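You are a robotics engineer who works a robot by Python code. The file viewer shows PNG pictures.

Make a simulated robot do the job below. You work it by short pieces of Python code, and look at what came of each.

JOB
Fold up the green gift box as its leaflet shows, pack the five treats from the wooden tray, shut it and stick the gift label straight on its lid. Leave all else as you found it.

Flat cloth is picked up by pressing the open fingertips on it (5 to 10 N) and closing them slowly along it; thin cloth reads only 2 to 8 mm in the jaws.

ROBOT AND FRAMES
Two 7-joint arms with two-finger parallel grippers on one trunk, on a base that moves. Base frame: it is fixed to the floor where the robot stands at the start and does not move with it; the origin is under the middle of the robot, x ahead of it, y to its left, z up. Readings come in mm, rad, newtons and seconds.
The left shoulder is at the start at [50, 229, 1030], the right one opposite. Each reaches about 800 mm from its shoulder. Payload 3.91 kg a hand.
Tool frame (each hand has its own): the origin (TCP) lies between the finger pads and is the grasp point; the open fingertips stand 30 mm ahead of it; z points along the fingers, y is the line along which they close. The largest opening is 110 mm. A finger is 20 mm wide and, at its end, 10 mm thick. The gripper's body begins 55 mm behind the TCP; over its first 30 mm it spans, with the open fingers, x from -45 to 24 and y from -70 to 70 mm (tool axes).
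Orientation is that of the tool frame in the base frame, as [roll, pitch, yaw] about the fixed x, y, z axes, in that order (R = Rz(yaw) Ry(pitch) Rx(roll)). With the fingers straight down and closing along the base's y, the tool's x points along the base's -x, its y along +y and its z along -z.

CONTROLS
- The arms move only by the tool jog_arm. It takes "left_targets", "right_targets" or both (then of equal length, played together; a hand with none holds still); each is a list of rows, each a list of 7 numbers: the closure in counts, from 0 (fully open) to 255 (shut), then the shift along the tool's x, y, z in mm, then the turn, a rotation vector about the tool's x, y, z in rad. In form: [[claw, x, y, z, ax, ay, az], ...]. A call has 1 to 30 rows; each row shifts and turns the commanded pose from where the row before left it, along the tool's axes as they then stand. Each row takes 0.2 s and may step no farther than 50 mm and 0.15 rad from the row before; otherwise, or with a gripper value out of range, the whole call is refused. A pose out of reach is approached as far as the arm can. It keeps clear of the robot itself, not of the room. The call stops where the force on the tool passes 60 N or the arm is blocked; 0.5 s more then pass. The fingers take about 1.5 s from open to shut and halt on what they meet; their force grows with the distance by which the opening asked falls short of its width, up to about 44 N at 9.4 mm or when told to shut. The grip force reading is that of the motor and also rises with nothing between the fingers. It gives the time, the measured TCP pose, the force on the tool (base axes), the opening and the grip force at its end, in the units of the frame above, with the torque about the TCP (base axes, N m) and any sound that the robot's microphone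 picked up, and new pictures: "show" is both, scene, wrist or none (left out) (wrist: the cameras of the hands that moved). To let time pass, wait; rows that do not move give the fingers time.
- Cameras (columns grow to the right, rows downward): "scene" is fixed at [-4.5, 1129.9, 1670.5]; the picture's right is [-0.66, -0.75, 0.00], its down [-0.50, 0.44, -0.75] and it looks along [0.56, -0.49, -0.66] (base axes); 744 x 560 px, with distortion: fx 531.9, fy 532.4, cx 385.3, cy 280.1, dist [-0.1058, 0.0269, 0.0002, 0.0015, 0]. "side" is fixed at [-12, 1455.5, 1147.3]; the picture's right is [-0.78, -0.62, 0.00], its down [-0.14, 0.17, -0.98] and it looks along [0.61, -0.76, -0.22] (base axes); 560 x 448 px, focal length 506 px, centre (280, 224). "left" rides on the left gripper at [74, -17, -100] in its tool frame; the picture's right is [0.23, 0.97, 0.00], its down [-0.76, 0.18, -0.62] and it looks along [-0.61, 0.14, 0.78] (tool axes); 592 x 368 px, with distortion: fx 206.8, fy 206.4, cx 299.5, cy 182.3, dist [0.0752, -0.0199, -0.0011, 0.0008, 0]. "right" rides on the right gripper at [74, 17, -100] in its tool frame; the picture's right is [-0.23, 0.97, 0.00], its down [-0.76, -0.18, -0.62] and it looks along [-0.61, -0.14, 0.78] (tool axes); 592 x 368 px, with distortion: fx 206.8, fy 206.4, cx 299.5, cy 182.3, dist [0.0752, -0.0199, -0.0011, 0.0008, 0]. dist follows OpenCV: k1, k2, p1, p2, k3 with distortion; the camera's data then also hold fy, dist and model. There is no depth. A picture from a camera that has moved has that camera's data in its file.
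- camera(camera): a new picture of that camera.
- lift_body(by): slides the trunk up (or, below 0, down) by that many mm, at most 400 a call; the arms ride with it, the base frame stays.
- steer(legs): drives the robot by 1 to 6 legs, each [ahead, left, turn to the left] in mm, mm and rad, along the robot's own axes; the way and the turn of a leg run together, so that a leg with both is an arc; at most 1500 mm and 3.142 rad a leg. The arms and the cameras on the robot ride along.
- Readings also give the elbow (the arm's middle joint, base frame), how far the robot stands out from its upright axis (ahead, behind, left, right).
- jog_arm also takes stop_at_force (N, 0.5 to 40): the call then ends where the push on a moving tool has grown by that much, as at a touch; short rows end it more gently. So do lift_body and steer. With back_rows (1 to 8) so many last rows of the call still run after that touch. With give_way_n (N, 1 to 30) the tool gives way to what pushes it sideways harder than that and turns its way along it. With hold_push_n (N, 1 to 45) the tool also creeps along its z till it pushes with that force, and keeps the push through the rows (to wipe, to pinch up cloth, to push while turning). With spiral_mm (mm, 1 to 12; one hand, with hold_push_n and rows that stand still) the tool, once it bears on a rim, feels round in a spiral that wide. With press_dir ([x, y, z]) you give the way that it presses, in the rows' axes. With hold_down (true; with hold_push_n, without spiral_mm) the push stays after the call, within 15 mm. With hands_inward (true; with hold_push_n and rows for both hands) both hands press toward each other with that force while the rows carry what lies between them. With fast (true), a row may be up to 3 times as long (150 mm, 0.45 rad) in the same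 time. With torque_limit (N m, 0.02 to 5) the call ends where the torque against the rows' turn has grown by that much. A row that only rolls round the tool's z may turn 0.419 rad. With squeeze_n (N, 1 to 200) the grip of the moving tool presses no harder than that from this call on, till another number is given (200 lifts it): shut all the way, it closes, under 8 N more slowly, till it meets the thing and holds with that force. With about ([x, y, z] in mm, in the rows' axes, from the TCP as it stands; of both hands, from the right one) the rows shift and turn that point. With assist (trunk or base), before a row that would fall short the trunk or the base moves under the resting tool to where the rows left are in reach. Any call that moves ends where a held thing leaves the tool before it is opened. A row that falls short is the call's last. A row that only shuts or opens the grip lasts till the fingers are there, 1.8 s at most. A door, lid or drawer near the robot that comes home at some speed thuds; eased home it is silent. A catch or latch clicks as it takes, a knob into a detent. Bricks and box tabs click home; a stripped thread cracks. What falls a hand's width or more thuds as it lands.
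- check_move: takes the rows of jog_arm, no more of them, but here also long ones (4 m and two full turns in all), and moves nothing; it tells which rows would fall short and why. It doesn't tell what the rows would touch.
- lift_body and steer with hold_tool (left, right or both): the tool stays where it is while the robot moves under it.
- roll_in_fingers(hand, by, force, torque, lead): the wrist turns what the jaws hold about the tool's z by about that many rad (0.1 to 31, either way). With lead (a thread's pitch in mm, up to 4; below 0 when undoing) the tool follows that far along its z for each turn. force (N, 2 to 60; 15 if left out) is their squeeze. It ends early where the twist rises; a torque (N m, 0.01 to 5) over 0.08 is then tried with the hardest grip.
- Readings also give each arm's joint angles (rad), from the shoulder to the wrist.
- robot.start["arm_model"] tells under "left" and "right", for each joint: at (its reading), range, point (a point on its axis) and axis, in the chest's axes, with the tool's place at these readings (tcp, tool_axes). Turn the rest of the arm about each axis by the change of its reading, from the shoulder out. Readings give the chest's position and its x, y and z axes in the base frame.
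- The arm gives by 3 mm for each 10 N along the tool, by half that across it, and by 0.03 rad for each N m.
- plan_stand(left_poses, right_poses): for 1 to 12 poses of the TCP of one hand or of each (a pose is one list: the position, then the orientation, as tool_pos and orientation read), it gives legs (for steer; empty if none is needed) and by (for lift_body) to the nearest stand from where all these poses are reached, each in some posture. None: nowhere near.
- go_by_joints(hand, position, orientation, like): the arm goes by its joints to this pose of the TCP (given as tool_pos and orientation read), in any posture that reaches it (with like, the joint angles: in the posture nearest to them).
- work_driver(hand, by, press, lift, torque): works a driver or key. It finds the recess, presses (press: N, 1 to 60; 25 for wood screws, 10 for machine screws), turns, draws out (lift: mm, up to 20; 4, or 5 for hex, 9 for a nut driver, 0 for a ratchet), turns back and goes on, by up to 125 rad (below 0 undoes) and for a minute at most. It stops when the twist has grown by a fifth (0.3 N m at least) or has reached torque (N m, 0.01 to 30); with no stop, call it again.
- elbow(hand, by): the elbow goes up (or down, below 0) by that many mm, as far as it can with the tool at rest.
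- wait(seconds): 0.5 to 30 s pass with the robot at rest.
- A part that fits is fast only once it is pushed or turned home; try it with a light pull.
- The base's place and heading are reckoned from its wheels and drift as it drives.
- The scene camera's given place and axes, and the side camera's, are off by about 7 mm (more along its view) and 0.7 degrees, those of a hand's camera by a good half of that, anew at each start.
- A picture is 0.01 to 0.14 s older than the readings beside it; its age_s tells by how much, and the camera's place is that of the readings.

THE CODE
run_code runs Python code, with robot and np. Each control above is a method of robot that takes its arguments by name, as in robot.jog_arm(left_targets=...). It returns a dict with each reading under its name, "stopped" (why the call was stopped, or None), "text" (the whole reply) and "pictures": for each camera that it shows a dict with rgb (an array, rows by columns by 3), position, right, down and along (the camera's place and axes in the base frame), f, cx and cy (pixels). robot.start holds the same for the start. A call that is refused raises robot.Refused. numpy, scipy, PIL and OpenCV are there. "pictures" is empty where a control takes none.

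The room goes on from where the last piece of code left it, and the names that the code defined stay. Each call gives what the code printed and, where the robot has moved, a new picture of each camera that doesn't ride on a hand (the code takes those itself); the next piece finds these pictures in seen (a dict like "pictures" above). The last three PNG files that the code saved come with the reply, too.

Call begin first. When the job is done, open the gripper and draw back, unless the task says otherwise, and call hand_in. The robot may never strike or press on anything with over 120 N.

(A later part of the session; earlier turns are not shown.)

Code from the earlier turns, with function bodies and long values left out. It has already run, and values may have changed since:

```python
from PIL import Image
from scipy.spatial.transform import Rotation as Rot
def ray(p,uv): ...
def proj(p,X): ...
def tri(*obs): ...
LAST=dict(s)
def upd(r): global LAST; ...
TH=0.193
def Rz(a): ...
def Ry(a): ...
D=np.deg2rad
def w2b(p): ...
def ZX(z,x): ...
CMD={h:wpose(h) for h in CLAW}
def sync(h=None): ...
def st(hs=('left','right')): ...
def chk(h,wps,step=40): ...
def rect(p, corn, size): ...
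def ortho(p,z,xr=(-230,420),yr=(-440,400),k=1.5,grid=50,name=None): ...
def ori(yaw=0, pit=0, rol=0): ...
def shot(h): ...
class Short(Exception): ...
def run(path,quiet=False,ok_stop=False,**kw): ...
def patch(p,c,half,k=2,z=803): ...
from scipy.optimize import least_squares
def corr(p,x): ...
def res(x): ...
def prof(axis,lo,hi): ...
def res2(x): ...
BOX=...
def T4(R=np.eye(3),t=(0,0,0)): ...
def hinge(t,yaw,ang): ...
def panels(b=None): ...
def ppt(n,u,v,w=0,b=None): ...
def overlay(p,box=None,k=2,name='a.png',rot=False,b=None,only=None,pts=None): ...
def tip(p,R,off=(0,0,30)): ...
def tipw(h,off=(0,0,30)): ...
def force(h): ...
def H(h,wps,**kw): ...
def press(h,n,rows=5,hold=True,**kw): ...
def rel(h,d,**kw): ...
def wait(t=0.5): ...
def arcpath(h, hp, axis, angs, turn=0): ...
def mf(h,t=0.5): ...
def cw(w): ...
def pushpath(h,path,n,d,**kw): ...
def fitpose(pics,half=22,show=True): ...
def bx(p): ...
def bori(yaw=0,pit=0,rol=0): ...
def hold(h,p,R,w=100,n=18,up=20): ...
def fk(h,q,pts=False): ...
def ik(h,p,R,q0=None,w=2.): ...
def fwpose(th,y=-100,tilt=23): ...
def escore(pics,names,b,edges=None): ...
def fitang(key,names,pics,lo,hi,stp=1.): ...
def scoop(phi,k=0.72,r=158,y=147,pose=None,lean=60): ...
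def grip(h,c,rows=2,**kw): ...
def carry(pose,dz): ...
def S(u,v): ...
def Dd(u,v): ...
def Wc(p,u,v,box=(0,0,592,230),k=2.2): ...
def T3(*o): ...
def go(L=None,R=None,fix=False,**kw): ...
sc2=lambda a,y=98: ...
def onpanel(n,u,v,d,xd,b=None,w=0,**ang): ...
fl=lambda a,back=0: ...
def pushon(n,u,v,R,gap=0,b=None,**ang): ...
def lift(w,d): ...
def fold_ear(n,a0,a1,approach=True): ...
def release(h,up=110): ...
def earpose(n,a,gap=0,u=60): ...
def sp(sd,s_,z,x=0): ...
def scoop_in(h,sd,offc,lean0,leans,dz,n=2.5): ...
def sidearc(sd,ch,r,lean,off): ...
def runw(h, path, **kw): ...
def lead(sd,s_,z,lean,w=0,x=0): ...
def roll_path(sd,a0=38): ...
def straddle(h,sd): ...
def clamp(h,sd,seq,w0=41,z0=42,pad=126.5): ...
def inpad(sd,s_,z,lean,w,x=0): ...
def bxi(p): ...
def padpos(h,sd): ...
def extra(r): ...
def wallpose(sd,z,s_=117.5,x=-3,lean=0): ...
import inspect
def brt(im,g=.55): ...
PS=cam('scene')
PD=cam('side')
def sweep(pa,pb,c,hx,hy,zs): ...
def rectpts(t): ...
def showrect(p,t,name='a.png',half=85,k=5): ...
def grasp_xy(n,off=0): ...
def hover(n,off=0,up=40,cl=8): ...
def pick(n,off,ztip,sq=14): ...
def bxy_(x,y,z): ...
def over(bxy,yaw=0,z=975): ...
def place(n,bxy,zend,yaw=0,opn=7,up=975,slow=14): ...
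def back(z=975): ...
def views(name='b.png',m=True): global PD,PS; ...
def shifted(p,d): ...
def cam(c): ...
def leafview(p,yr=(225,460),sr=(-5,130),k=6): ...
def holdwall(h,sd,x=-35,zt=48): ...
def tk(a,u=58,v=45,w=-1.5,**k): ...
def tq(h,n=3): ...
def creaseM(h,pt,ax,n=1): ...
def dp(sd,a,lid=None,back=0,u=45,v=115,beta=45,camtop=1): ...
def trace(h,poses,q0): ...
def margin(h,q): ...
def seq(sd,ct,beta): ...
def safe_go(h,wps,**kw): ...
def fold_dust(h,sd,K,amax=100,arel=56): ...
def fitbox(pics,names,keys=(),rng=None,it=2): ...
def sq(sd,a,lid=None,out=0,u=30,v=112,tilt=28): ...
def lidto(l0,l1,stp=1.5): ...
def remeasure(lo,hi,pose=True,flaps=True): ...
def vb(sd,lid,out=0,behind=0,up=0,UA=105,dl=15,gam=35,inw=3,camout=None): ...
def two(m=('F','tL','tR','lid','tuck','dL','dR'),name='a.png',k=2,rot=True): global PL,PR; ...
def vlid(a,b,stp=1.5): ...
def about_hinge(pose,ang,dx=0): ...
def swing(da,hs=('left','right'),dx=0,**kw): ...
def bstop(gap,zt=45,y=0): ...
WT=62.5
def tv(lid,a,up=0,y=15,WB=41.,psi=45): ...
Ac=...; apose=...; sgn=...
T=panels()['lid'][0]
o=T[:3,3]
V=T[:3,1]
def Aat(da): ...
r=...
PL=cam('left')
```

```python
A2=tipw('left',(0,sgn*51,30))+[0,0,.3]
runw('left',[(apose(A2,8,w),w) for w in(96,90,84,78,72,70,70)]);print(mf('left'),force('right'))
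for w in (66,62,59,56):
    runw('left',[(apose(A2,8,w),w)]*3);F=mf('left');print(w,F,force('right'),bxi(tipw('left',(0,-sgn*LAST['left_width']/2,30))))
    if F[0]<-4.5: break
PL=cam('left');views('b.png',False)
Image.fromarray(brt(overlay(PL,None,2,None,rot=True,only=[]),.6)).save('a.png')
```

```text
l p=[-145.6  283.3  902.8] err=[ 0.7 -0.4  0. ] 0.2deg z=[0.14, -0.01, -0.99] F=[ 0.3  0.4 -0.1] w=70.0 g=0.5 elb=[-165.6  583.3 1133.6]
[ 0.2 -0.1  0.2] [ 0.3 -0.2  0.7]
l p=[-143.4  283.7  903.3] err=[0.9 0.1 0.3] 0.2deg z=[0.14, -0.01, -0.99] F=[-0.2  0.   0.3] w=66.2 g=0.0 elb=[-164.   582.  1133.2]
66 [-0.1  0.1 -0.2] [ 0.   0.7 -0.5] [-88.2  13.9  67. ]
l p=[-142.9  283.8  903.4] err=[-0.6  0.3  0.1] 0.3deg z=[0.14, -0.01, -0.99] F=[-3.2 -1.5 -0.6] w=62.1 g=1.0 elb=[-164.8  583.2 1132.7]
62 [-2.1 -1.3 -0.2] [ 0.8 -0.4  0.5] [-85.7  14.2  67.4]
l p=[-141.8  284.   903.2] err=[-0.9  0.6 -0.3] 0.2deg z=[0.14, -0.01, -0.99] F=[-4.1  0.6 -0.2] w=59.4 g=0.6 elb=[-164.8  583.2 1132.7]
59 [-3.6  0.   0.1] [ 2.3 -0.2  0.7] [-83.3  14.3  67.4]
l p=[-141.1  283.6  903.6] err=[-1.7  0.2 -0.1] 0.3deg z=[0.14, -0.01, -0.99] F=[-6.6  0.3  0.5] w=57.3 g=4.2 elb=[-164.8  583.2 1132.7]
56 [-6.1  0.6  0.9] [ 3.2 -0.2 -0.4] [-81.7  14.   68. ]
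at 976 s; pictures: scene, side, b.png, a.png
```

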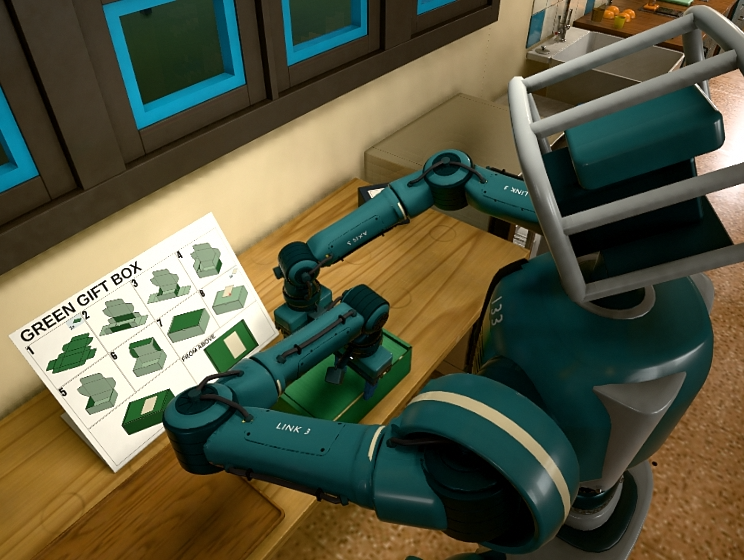

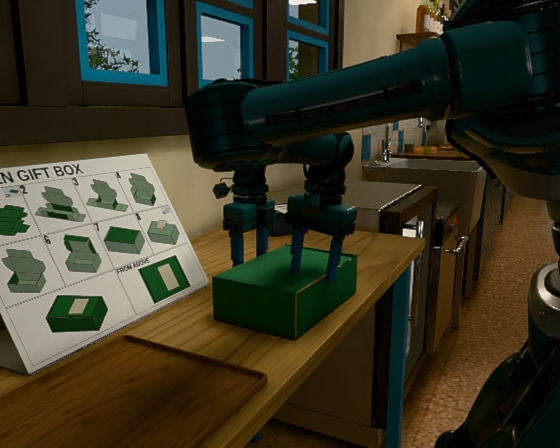

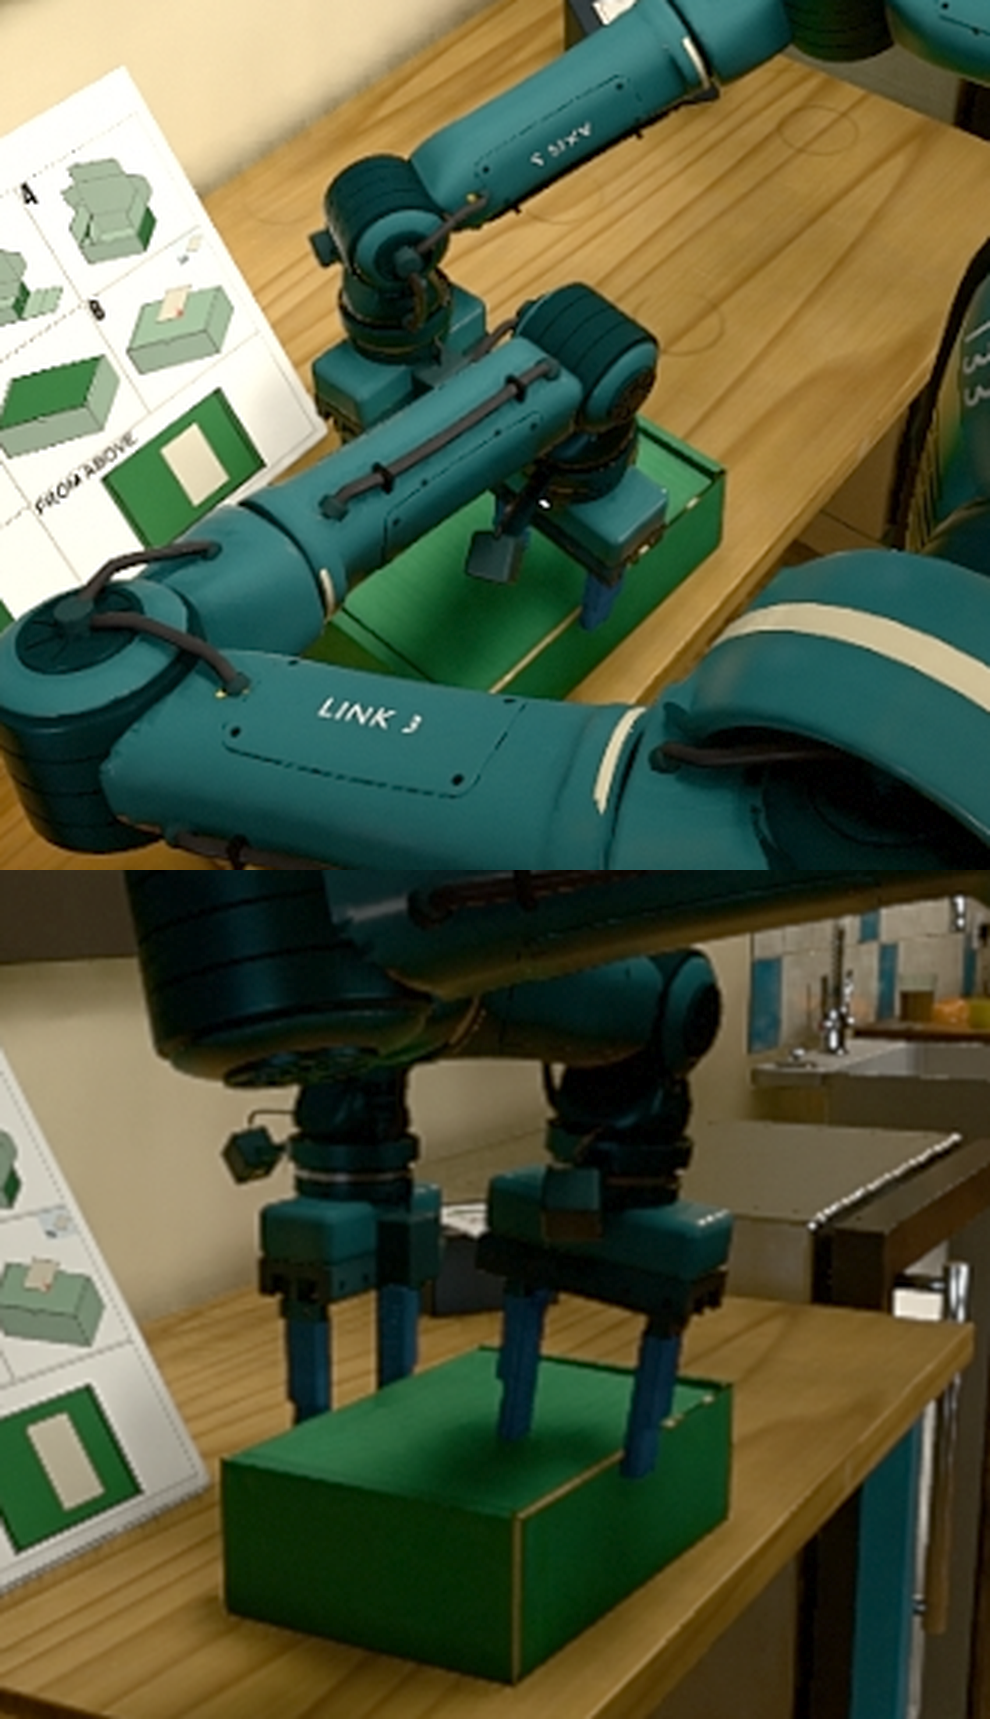

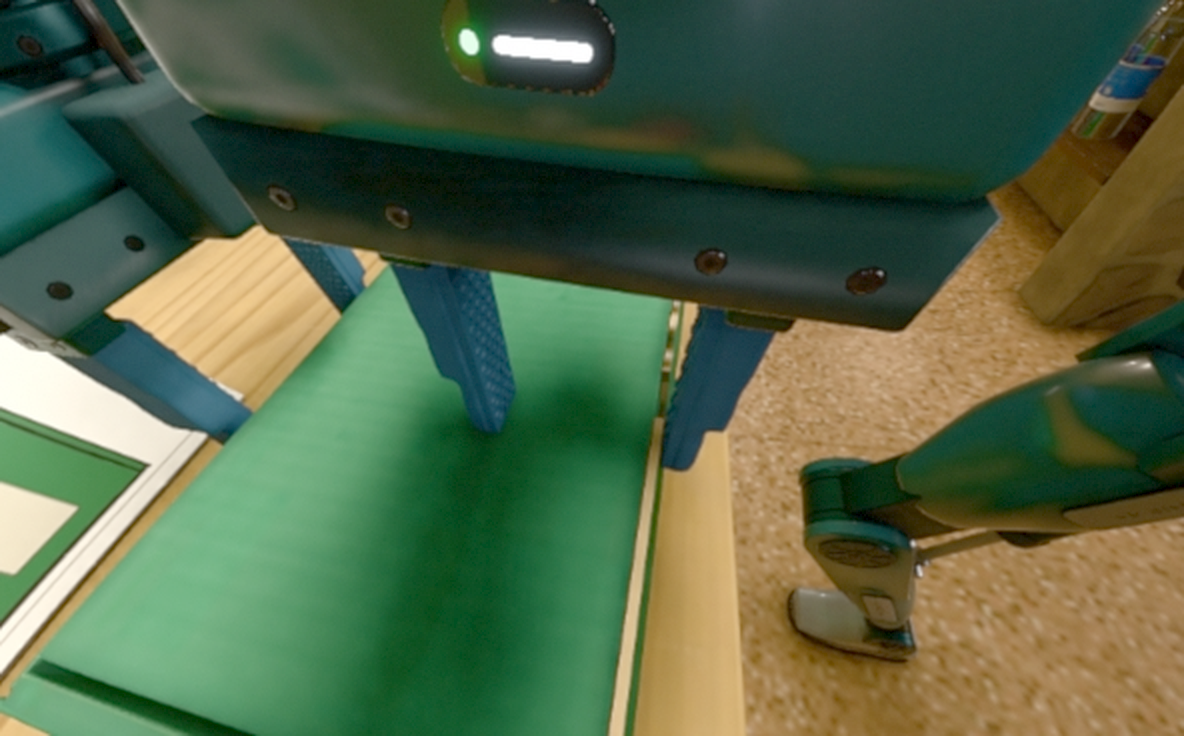

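```python
for i in range(3): print(mf('left',10),force('right'))
runw('left',[(apose(A2+[0,0,.5*i],8,w),w) for i,w in enumerate((60,64,70,78,84))]);print(mf('left'))
rel('left',[0,0,12],step=2,quiet=True);print(mf('left'))
go(L=[lift(CMD['left'],[0,0,50])],R=[lift(CMD['right'],[12,0,0])],step=8,quiet=True)
go(R=[lift(CMD['right'],[8,0,110])],quiet=True)
go(L=[(np.array([-110,450,1000.]),ori(-90,0,0))],quiet=True)
wait(2);PL=cam('left');PR=cam('right');views('b.png',False)
Image.fromarray(brt(np.vstack([overlay(PL,None,2,None,rot=True,only=[]),overlay(PR,None,2,None,only=[])]),.7)).save('a.png')
```

```text
[-5.7  0.5  0.7] [ 3.3 -0.4  0.6]
[-5.5  0.4  0.9] [ 3.4 -0.5 -0.4]
[-5.3  0.4  0.8] [4.  0.1 0.3]
l p=[-152.9  284.6  903.3] err=[ 0.3  0.4 -0.5] 0.3deg z=[0.14, -0.01, -0.99] F=[-0.5 -1.   0.4] w=83.8 g=0.1 elb=[-165.4  580.  1130. ]
[ 0.2 -0.   0. ]
[-0.3 -0.2  0. ]
at 1016 s; pictures: scene, side, b.png, a.png
```

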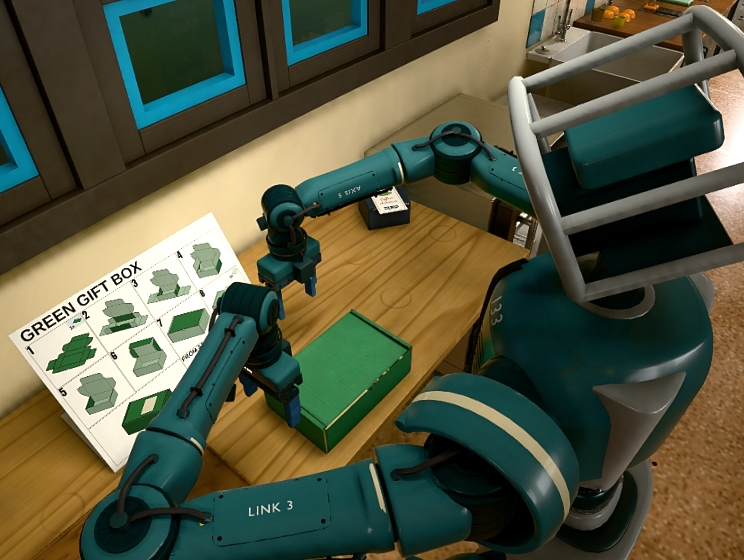

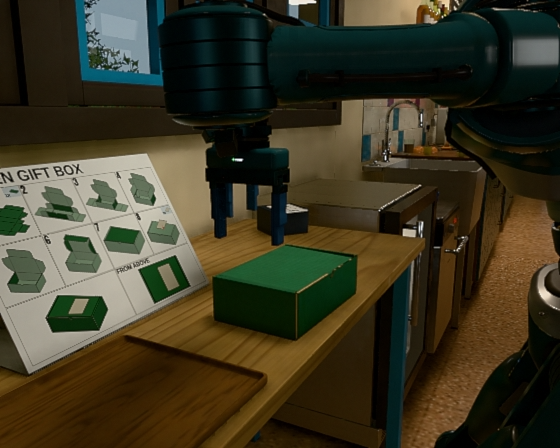

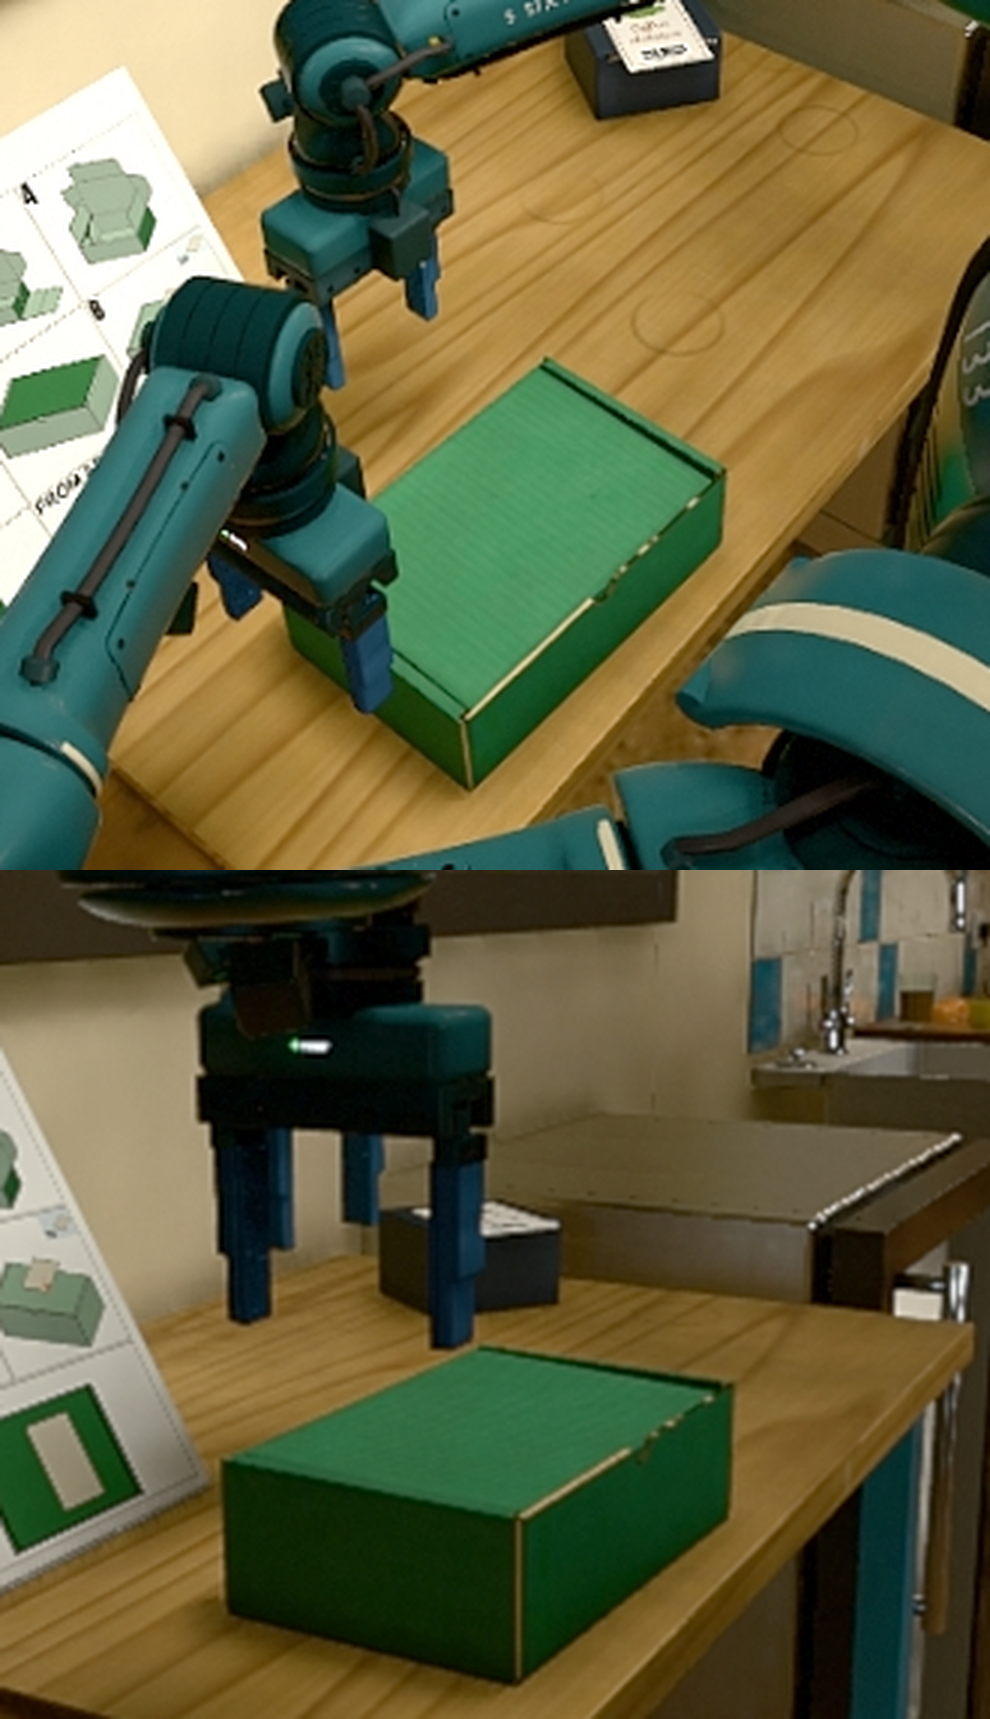

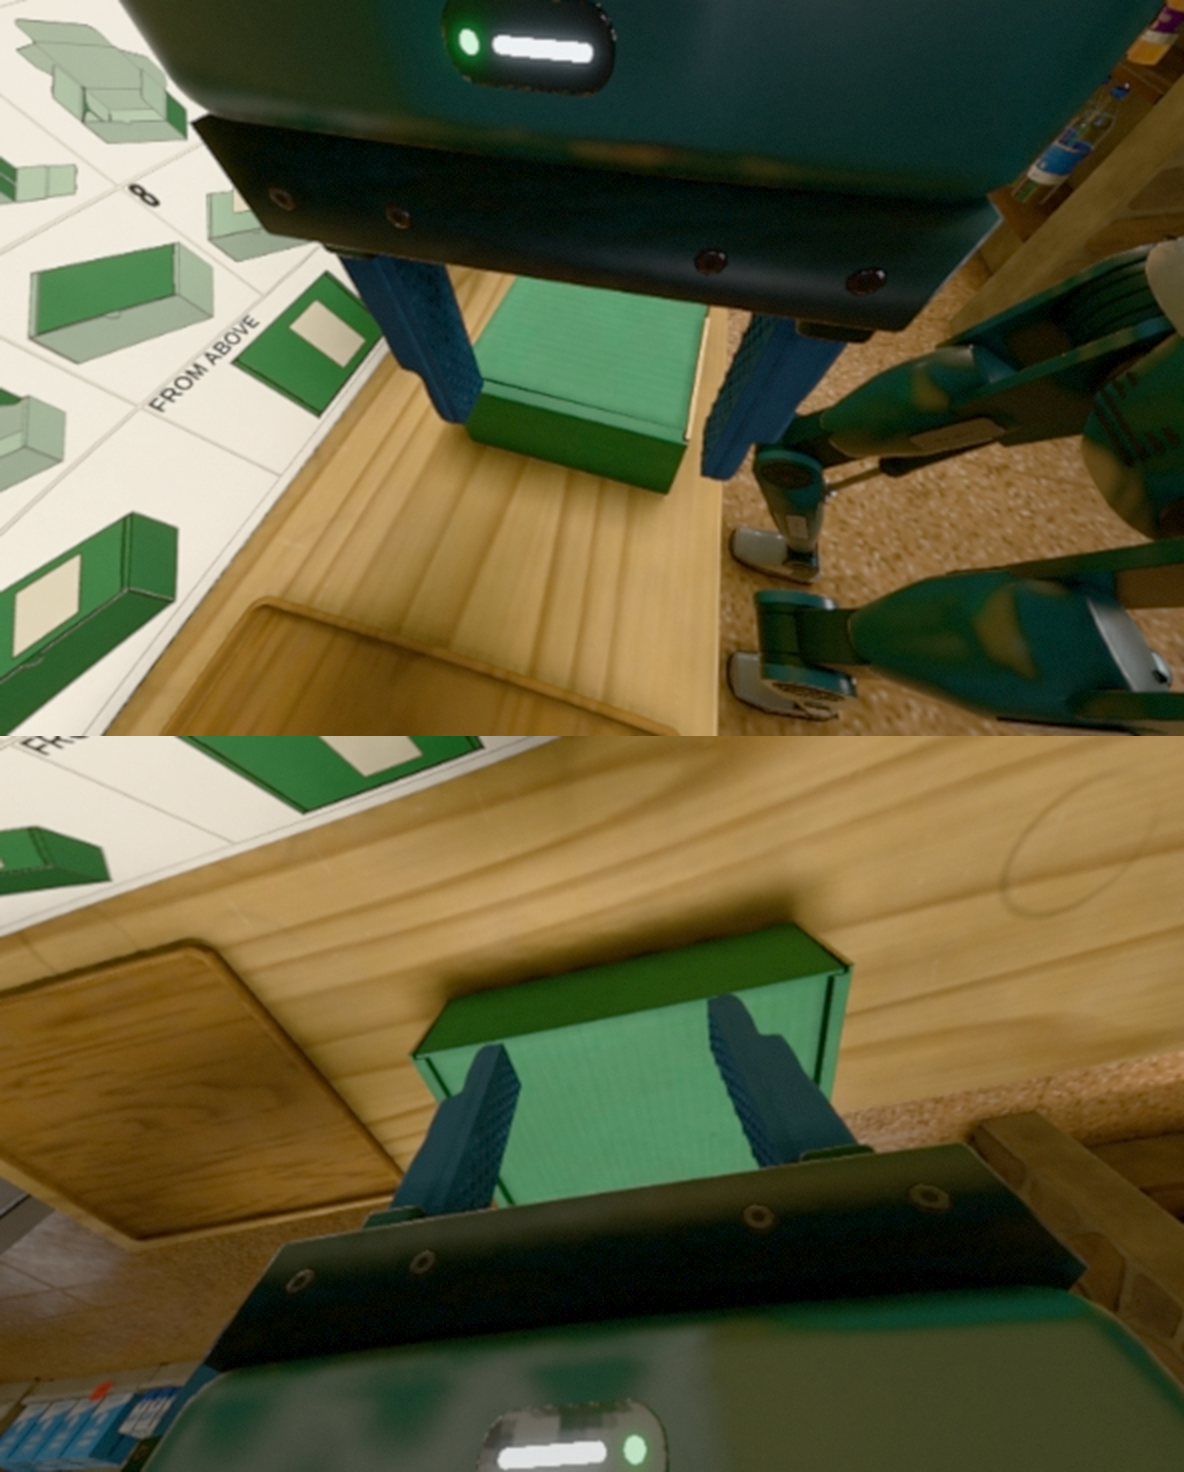

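```python
safe_go('right',[(np.array([-10,80,1030.]),ori(-120)),(np.array([0,-60,1020.]),ori(-35,0,0))],cr=0,quiet=True)
LV=[]
for p,R in[((90,-170,975),ori(-35,15,0)),((70,-160,940),ori(-35,40,0)),((130,-120,960),ori(-80,15,0))]:
    safe_go('right',[(np.array(p,float),R)]);wait(.5);LV.append(cam('right'))
Image.fromarray(brt(np.vstack([overlay(p,(96,0,496,260),2.5,None,only=[],rot=True) for p in LV]),.7)).save('a.png')
```

```text
r p=[  89.8 -170.5  973.6] err=[-0.2 -0.5 -1.4] 0.6deg z=[0.2, -0.15, -0.97] F=[ 0.5  0.2 -0.2] w=109.8 g=0.0 elb=[-241.8 -194.5 1202.8]
r p=[  69.6 -158.7  940.2] err=[-0.4  1.3  0.2] 0.3deg z=[0.52, -0.37, -0.77] F=[ 0.3  0.1 -0.5] w=109.8 g=0.2 elb=[-278.6 -225.3 1189.3]
r p=[ 128.  -119.2  958.8] err=[-2.   0.8 -1.2] 0.7deg z=[0.03, -0.25, -0.97] F=[ 0.6  0.3 -0.4] w=109.8 g=0.1 elb=[-175.2  -96.2 1174.3]
at 1026 s; pictures: scene, side, a.png
```

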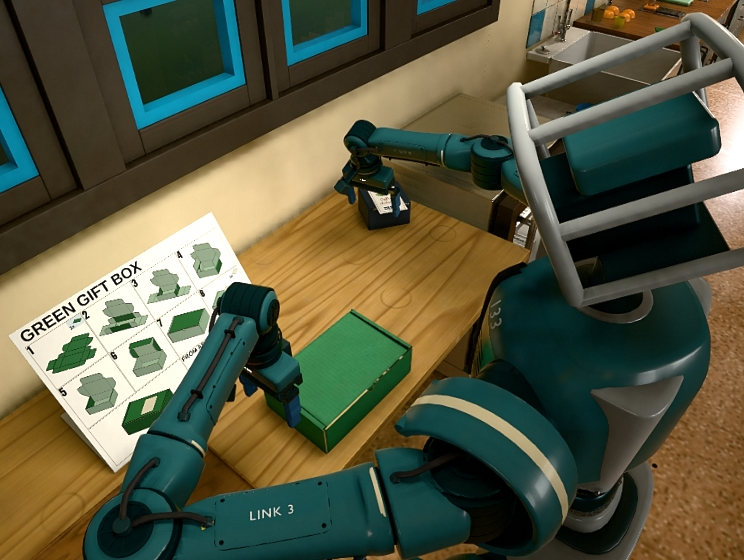

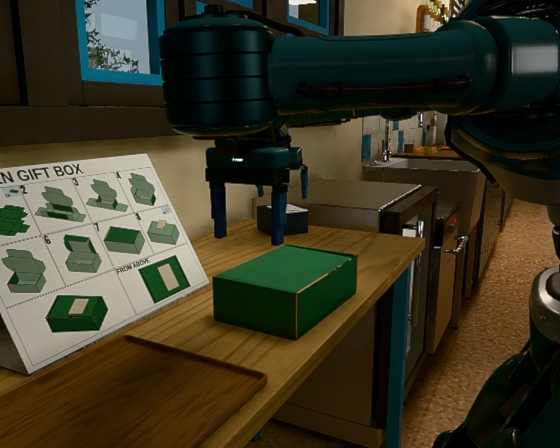

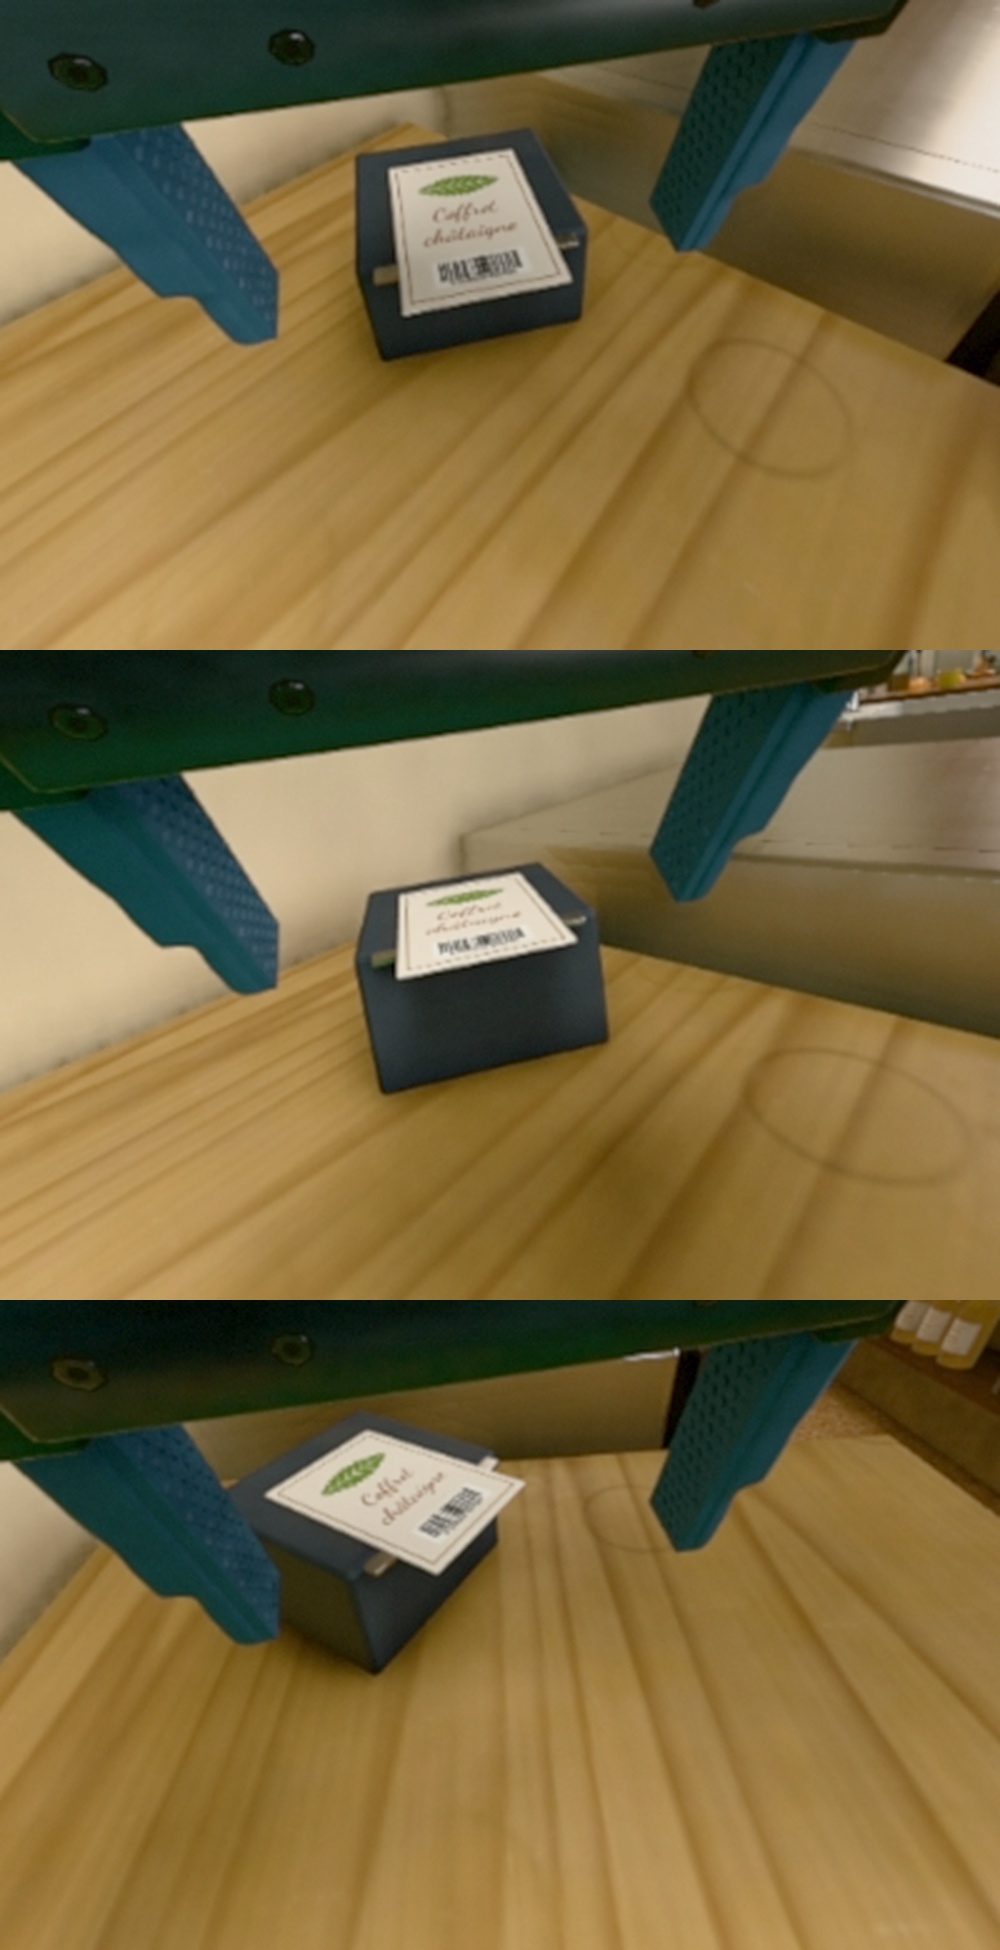

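```python
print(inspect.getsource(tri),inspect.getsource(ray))
def uvof(X,Y): return (96+(999-X+.5)/2.5-.5,(649-Y+.5)/2.5-.5)
def triN(pics,uvs):
    f=lambda x:np.concatenate([np.ravel(proj(p,w2b(x)[None]))-uv for p,uv in zip(pics,uvs)])
    so=least_squares(f,[180,-230,870.]);return so.x,np.abs(so.fun).max()
PT={'FL':[(389,167),(400,240),(265,196)],'FR':[(514,149),(521,223),(366,130)],'NR':[(572,283),(578,292),(525,183)],'NL':[(402,316),(396,329),(439,275)],'barL':[(374,284),(372,316),(378,277)],'barR':[(579,248),(586,272),(499,163)]}
LC={}
for k,v in PT.items():
    LC[k],e=triN(LV,[uvof(*q) for q in v]);print(k,LC[k],round(e,2))
for a,b in(('NL','FL'),('NR','FR'),('NR','NL'),('FR','FL')):
    d=LC[b]-LC[a];print(a,b,round(np.linalg.norm(d),1),round(np.rad2deg(np.arctan2(d[1],d[0])),1))
zl=np.mean([LC[k][2] for k in('FL','FR','NR','NL')])
Image.fromarray(brt(np.hstack([ortho(p,zl,(90,280),(-330,-160),3.5,20) for p in LV]),.7)).save('a.png')
```

```text
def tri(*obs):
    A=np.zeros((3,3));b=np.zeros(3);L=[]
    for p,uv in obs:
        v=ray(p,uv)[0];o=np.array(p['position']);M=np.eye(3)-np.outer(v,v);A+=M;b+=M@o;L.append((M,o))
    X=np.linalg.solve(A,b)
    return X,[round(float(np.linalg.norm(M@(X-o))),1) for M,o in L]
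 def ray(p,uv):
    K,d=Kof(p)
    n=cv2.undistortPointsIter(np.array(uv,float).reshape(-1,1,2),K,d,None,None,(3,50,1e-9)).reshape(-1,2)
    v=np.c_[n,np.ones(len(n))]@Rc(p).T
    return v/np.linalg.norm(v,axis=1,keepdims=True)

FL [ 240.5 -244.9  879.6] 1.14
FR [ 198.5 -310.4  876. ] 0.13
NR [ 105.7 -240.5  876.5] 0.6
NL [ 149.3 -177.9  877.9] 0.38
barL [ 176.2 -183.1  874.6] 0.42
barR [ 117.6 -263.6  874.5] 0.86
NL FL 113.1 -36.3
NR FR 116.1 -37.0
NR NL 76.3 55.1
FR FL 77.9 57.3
at 1026 s; pictures: a.png
```

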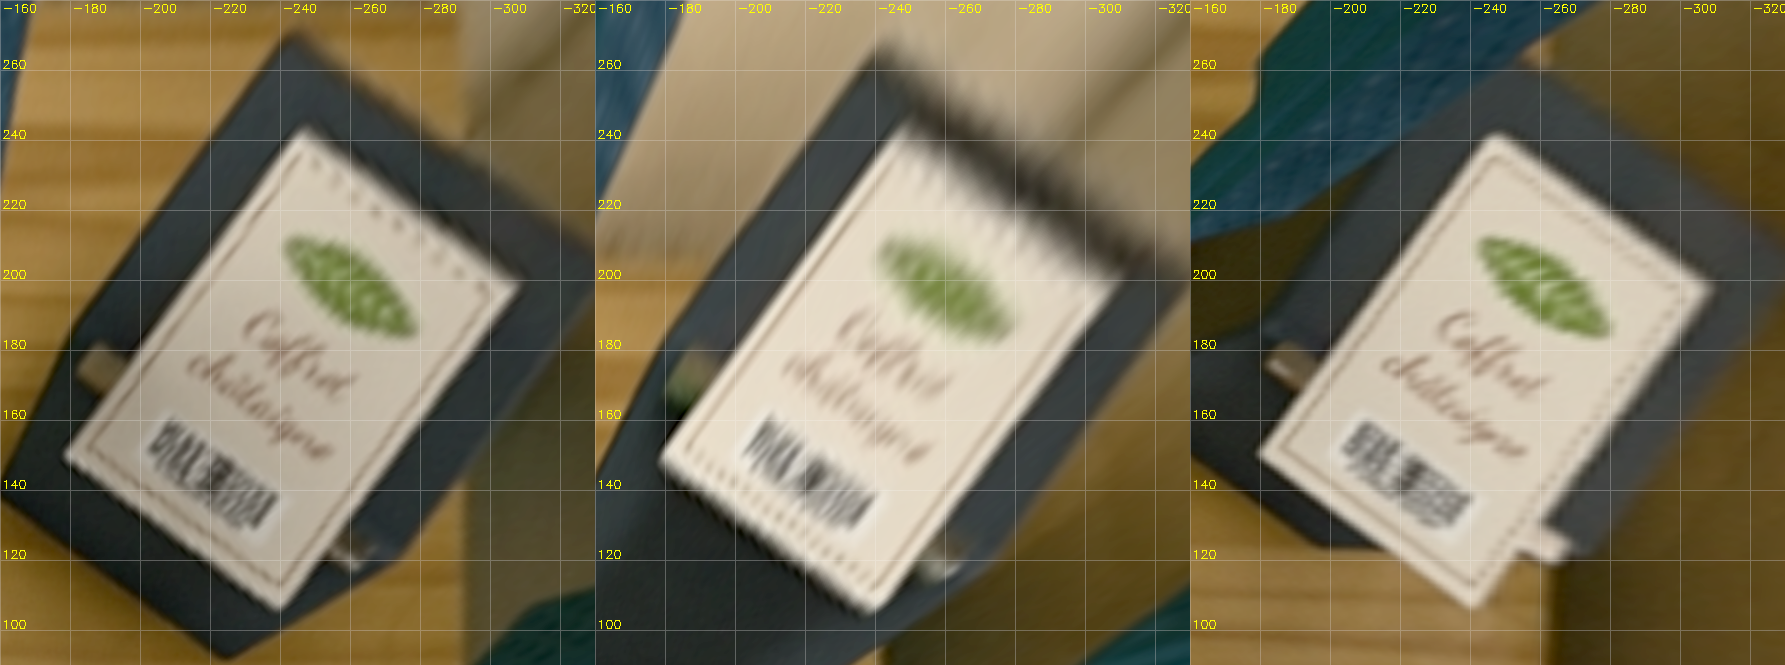

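```python
LA=-36.4;LN=(LC['NL']+LC['NR'])/2;LN[2]=876.8
def hz(yaw,pit): # fingers level along yaw, dipped by pit; camera on the left
    z=Rz(D(yaw))@[np.cos(D(pit)),0,-np.sin(D(pit))];return ZX(z,Rz(D(yaw))@[0,1,0])
def lpose(depth,dz=0,pit=0):
    return tip(LN+Rz(D(LA))@[depth,0,dz],hz(LA,pit))
pre=[(np.array([60,-150,990.]),hz(LA,60)),lpose(-35,45,20),lpose(-30,5,2)]
plc=tip(bx([-42,-20,100]),hz(BOX['pose'][2],12))
chk('right',pre+[lpose(15),lpose(15,60),lpose(-120,70,10),lift(plc,[0,-100,40]),plc])
o=trace('right',pre+[lpose(15),lpose(15,60),lpose(-120,70,10),lift(plc,[0,-100,40]),plc],LAST['right_joint angles'])
for q,e in o: print(np.round(q,2).tolist(),round(e),fk('right',q,True)[2][[3,5]].round().tolist())
```

```text
right right hand would fall short: row 2, 3, 4, 5, 6, 7, 8 (row 2: joint 3, 5 at its end (1 is at the shoulder); short by 4.0 mm and 0.035 rad; the last pose is in reach with the trunk moved by -50.0 mm; with assist the robot looks for a place from which the rows are in reach)
[1.47, 1.02, -1.55, 1.56, -2.12, 1.31, -0.32] 0 [[-284.0, -228.0, 1176.0], [-16.0, -94.0, 1155.0]]
[1.76, 0.74, -2.52, 1.6, -2.81, 1.17, 0.72] 21 [[-226.0, -175.0, 1223.0], [-53.0, -55.0, 1008.0]]
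[1.48, 0.46, -2.52, 1.24, -2.81, 1.4, 0.93] 73 [[-181.0, -104.0, 1151.0], [-26.0, -12.0, 911.0]]
[1.36, 0.39, -2.52, 0.9, -2.81, 1.21, 0.91] 73 [[-180.0, -84.0, 1118.0], [16.0, -45.0, 893.0]]
[1.58, 0.5, -2.52, 1.18, -2.81, 1.28, 0.84] 72 [[-184.0, -116.0, 1180.0], [11.0, -43.0, 963.0]]
[1.77, 0.65, -2.52, 1.88, -2.81, 1.63, 0.87] 47 [[-209.0, -153.0, 1228.0], [-116.0, 26.0, 1005.0]]
[1.82, -0.16, -2.52, 2.36, -2.6, 1.96, 1.3] 41 [[-160.0, 86.0, 1253.0], [-325.0, 186.0, 1022.0]]
[1.6, -0.35, -2.52, 2.03, -2.63, 1.96, 1.22] 21 [[-170.0, 142.0, 1187.0], [-326.0, 257.0, 957.0]]
at 1026 s; pictures: scene, side
```

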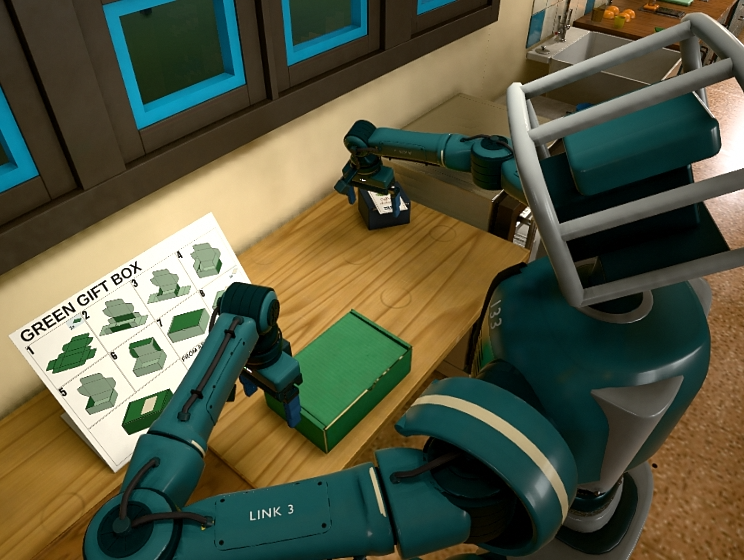

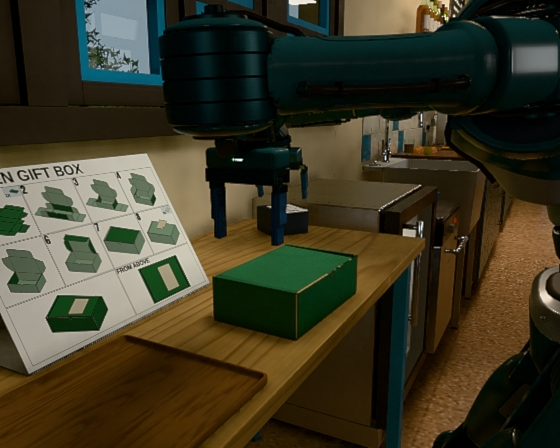

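```python
def hz(yaw,pit,side=1):
    z=Rz(D(yaw))@[np.cos(D(pit)),0,-np.sin(D(pit))];return ZX(z,Rz(D(yaw))@[0,side,0])
for side in(1,-1):
    def lpose(depth,dz=0,pit=0): return tip(LN+Rz(D(LA))@[depth,0,dz],hz(LA,pit,side))
    plc=tip(bx([-42,-20,100]),hz(BOX['pose'][2],12,side))
    S_=[(np.array([-20,-100,1020.]),hz(LA,40,side)),lpose(-35,45,20),lpose(-30,5,2),lpose(15),lpose(15,60),lpose(-120,70,10),lift(plc,[0,-100,40]),plc]
    o=trace('right',S_,[1.2,.8,-1.3,1.8,0.3,-1.2,-2.4 if side>0 else .7])
    print(side)
    for q,e in o: print(np.round(q,2).tolist(),round(e),fk('right',q,True)[2][[3,5]].round().tolist())
```

```text
1
[1.69, 1.14, -1.89, 2.14, 0.62, -1.48, -2.95] 0 [[-316.0, -247.0, 1205.0], [-137.0, -14.0, 1142.0]]
[1.43, 0.95, -2.02, 1.62, 0.06, -1.21, -2.66] 0 [[-272.0, -217.0, 1158.0], [-67.0, -66.0, 997.0]]
[1.22, 0.78, -2.09, 1.36, -0.29, -1.38, -2.34] 0 [[-246.0, -180.0, 1105.0], [-74.0, -61.0, 890.0]]
[1.19, 0.69, -2.09, 1.11, -0.3, -1.24, -2.27] 0 [[-234.0, -160.0, 1092.0], [-37.0, -88.0, 877.0]]
[1.33, 0.81, -2.08, 1.32, -0.27, -1.27, -2.4] 0 [[-245.0, -188.0, 1130.0], [-37.0, -88.0, 937.0]]
[1.39, 0.97, -2.08, 1.93, -0.15, -1.6, -2.56] 0 [[-278.0, -221.0, 1151.0], [-143.0, -9.0, 985.0]]
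[0.95, 0.56, -1.99, 2.35, -0.64, -1.96, -2.95] 5 [[-245.0, -124.0, 1028.0], [-340.0, 158.0, 986.0]]
[0.82, 0.22, -1.93, 2.01, -0.62, -1.96, -2.95] 11 [[-240.0, -26.0, 981.0], [-337.0, 256.0, 942.0]]
-1
[1.29, 1.15, -1.43, 2.14, 0.54, -1.57, 0.05] 0 [[-324.0, -249.0, 1157.0], [-137.0, -14.0, 1142.0]]
[1.12, 0.99, -1.59, 1.62, -0.03, -1.21, 0.28] 0 [[-296.0, -223.0, 1112.0], [-67.0, -66.0, 997.0]]
[0.98, 0.83, -1.69, 1.36, -0.47, -1.31, 0.63] 0 [[-278.0, -191.0, 1067.0], [-74.0, -61.0, 890.0]]
[0.99, 0.74, -1.69, 1.11, -0.5, -1.18, 0.71] 0 [[-261.0, -170.0, 1060.0], [-37.0, -88.0, 877.0]]
[1.08, 0.86, -1.67, 1.32, -0.44, -1.21, 0.56] 0 [[-271.0, -197.0, 1091.0], [-37.0, -88.0, 937.0]]
[1.07, 1.03, -1.67, 1.93, -0.27, -1.56, 0.39] 0 [[-308.0, -229.0, 1107.0], [-143.0, -9.0, 985.0]]
[0.89, 0.56, -1.94, 2.35, -0.67, -1.95, 0.14] 0 [[-254.0, -124.0, 1018.0], [-343.0, 162.0, 988.0]]
[0.75, 0.22, -1.86, 2.02, -0.69, -1.96, 0.1] 0 [[-255.0, -25.0, 966.0], [-343.0, 262.0, 948.0]]
at 1026 s; pictures: none, as the robot has not moved
```

```python
side=-1
def lpose(depth,dz=0,pit=0,lat=0): return tip(LN+Rz(D(LA))@[depth,lat,dz],hz(LA,pit,side))
go(R=[np.array([90,-110,1020.]),np.array([-40,-110,1070.])],cr=cw(20),quiet=True)
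tp_=(np.array([-20,-110,1060.]),hz(LA,45,side));q,e=ik('right',*tp_,q0=[1.29,1.15,-1.43,2.14,.54,-1.57,.05])
r=upd(robot.go_by_joints(hand='right',position=[float(v) for v in w2b(tp_[0])],orientation=[float(v) for v in Rot.from_matrix(Rz(TH)@tp_[1]).as_euler('xyz')],like=[float(v) for v in q]));extra(r);sync('right');st(['right']);print(LAST['right_joint angles'])
safe_go('right',[lpose(-45,55,20),lpose(-35,22,8)],fix=True);wait(.5)
PR=cam('right');overlay(PR,None,2,'a.png',only=[],pts=[LC[k] for k in LC])
chk('right',[lpose(-30,2,1),lpose(15),lpose(15,60)])
```

```text
r p=[ -19.7 -110.6 1059.6] err=[0. 0. 0.] 0.0deg z=[0.57, -0.42, -0.71] F=[-0.7 -0.3  0. ] w=20.1 g=0.1 elb=[-331.5 -254.9 1169.9]
[1.377, 1.182, -1.335, 2.108, 0.747, -1.609, -0.082]
r p=[  75.6 -172.5  903.7] err=[ 0.1 -1.7  0.7] 0.3deg z=[0.8, -0.59, -0.14] F=[ 0.1  0.7 -0.2] w=20.1 g=0.1 elb=[-296.9 -204.8 1075.1]
r p=[  73.6 -169.3  902.2] err=[-1.9  1.5 -0.8] 0.4deg z=[0.8, -0.59, -0.14] F=[-0.9 -0.2 -0.6] w=20.1 g=0.0 elb=[-296.9 -204.8 1075.1]
right every row is in reach
at 1035 s; pictures: scene, side, a.png
```

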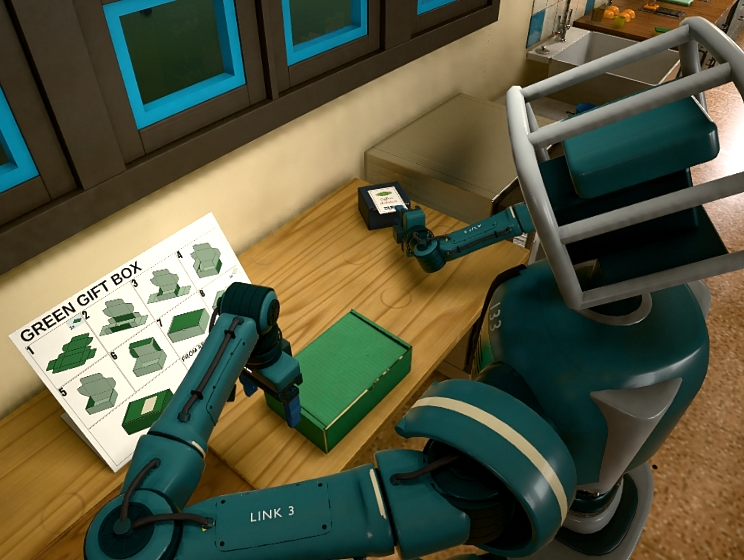

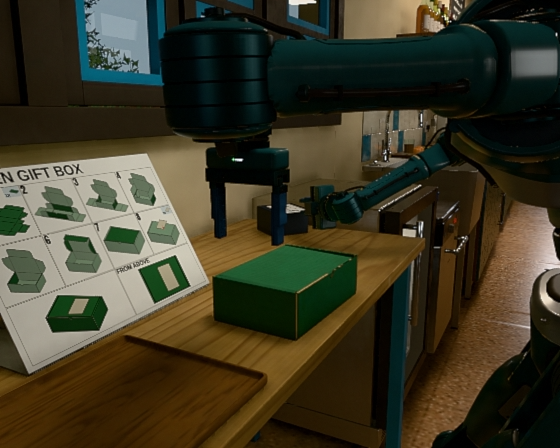

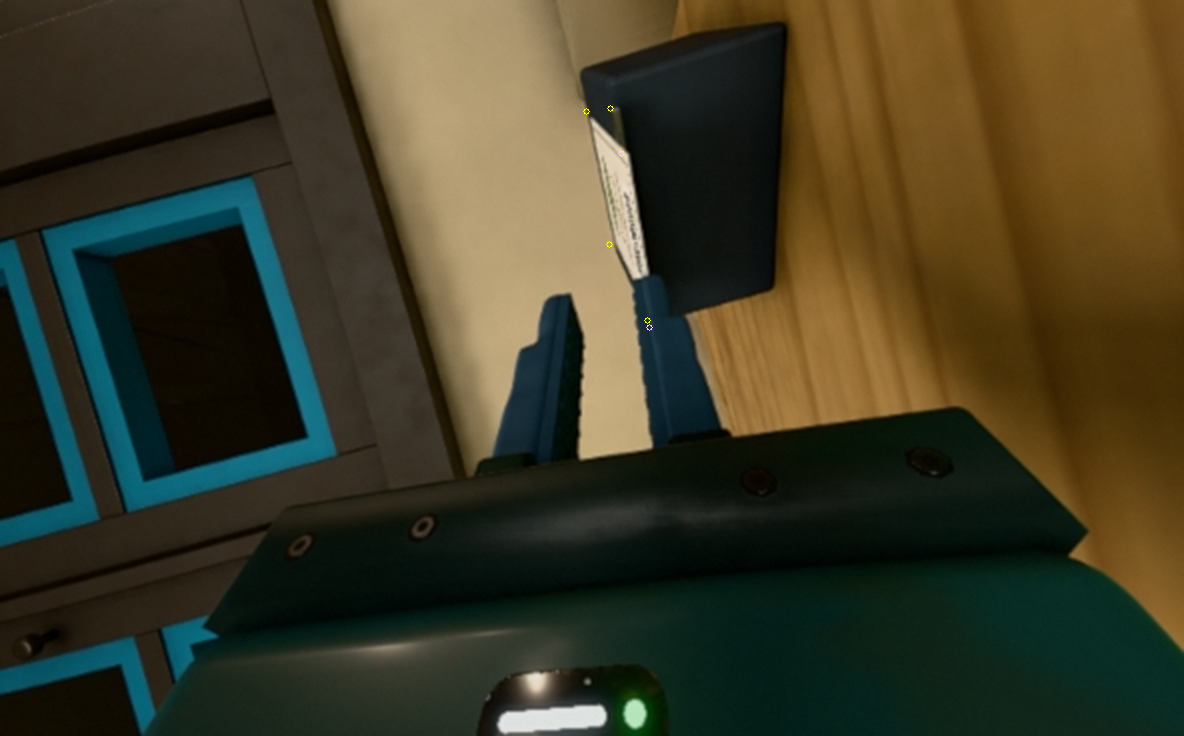

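```python
LN[2]=875
r=go(R=[lpose(-12,7,3)],step=5,stop_at_force=4,quiet=True)
go(R=[lpose(-12,7,3)],fix=True,quiet=True)
r=go(R=[lpose(-8,0,2)],step=2,stop_at_force=4);wait(.5)
PR=cam('right');views('b.png',False)
Q=[np.r_[LC[k][:2],875] for k in('NL','NR','FL','FR')]
a=overlay(PR,(240,10,380,230),5,None,only=[],pts=Q);b=overlay(PD,(240,170,380,270),7,None,only=[])
Image.fromarray(brt(a,.6)).save('a.png');Image.fromarray(brt(b,.6)).save('b.png');print(tipw('right'))
```

```text
r p=[  96.2 -185.8  874.1] err=[-0.7  0.9 -1.9] 0.4deg z=[0.8, -0.59, -0.03] F=[-0.8 -0.3 -0.2] w=20.1 g=0.2 elb=[-280.5 -182.  1050.2]
[ 120.2 -203.9  873.3]
at 1040 s; pictures: scene, side, a.png, b.png
```

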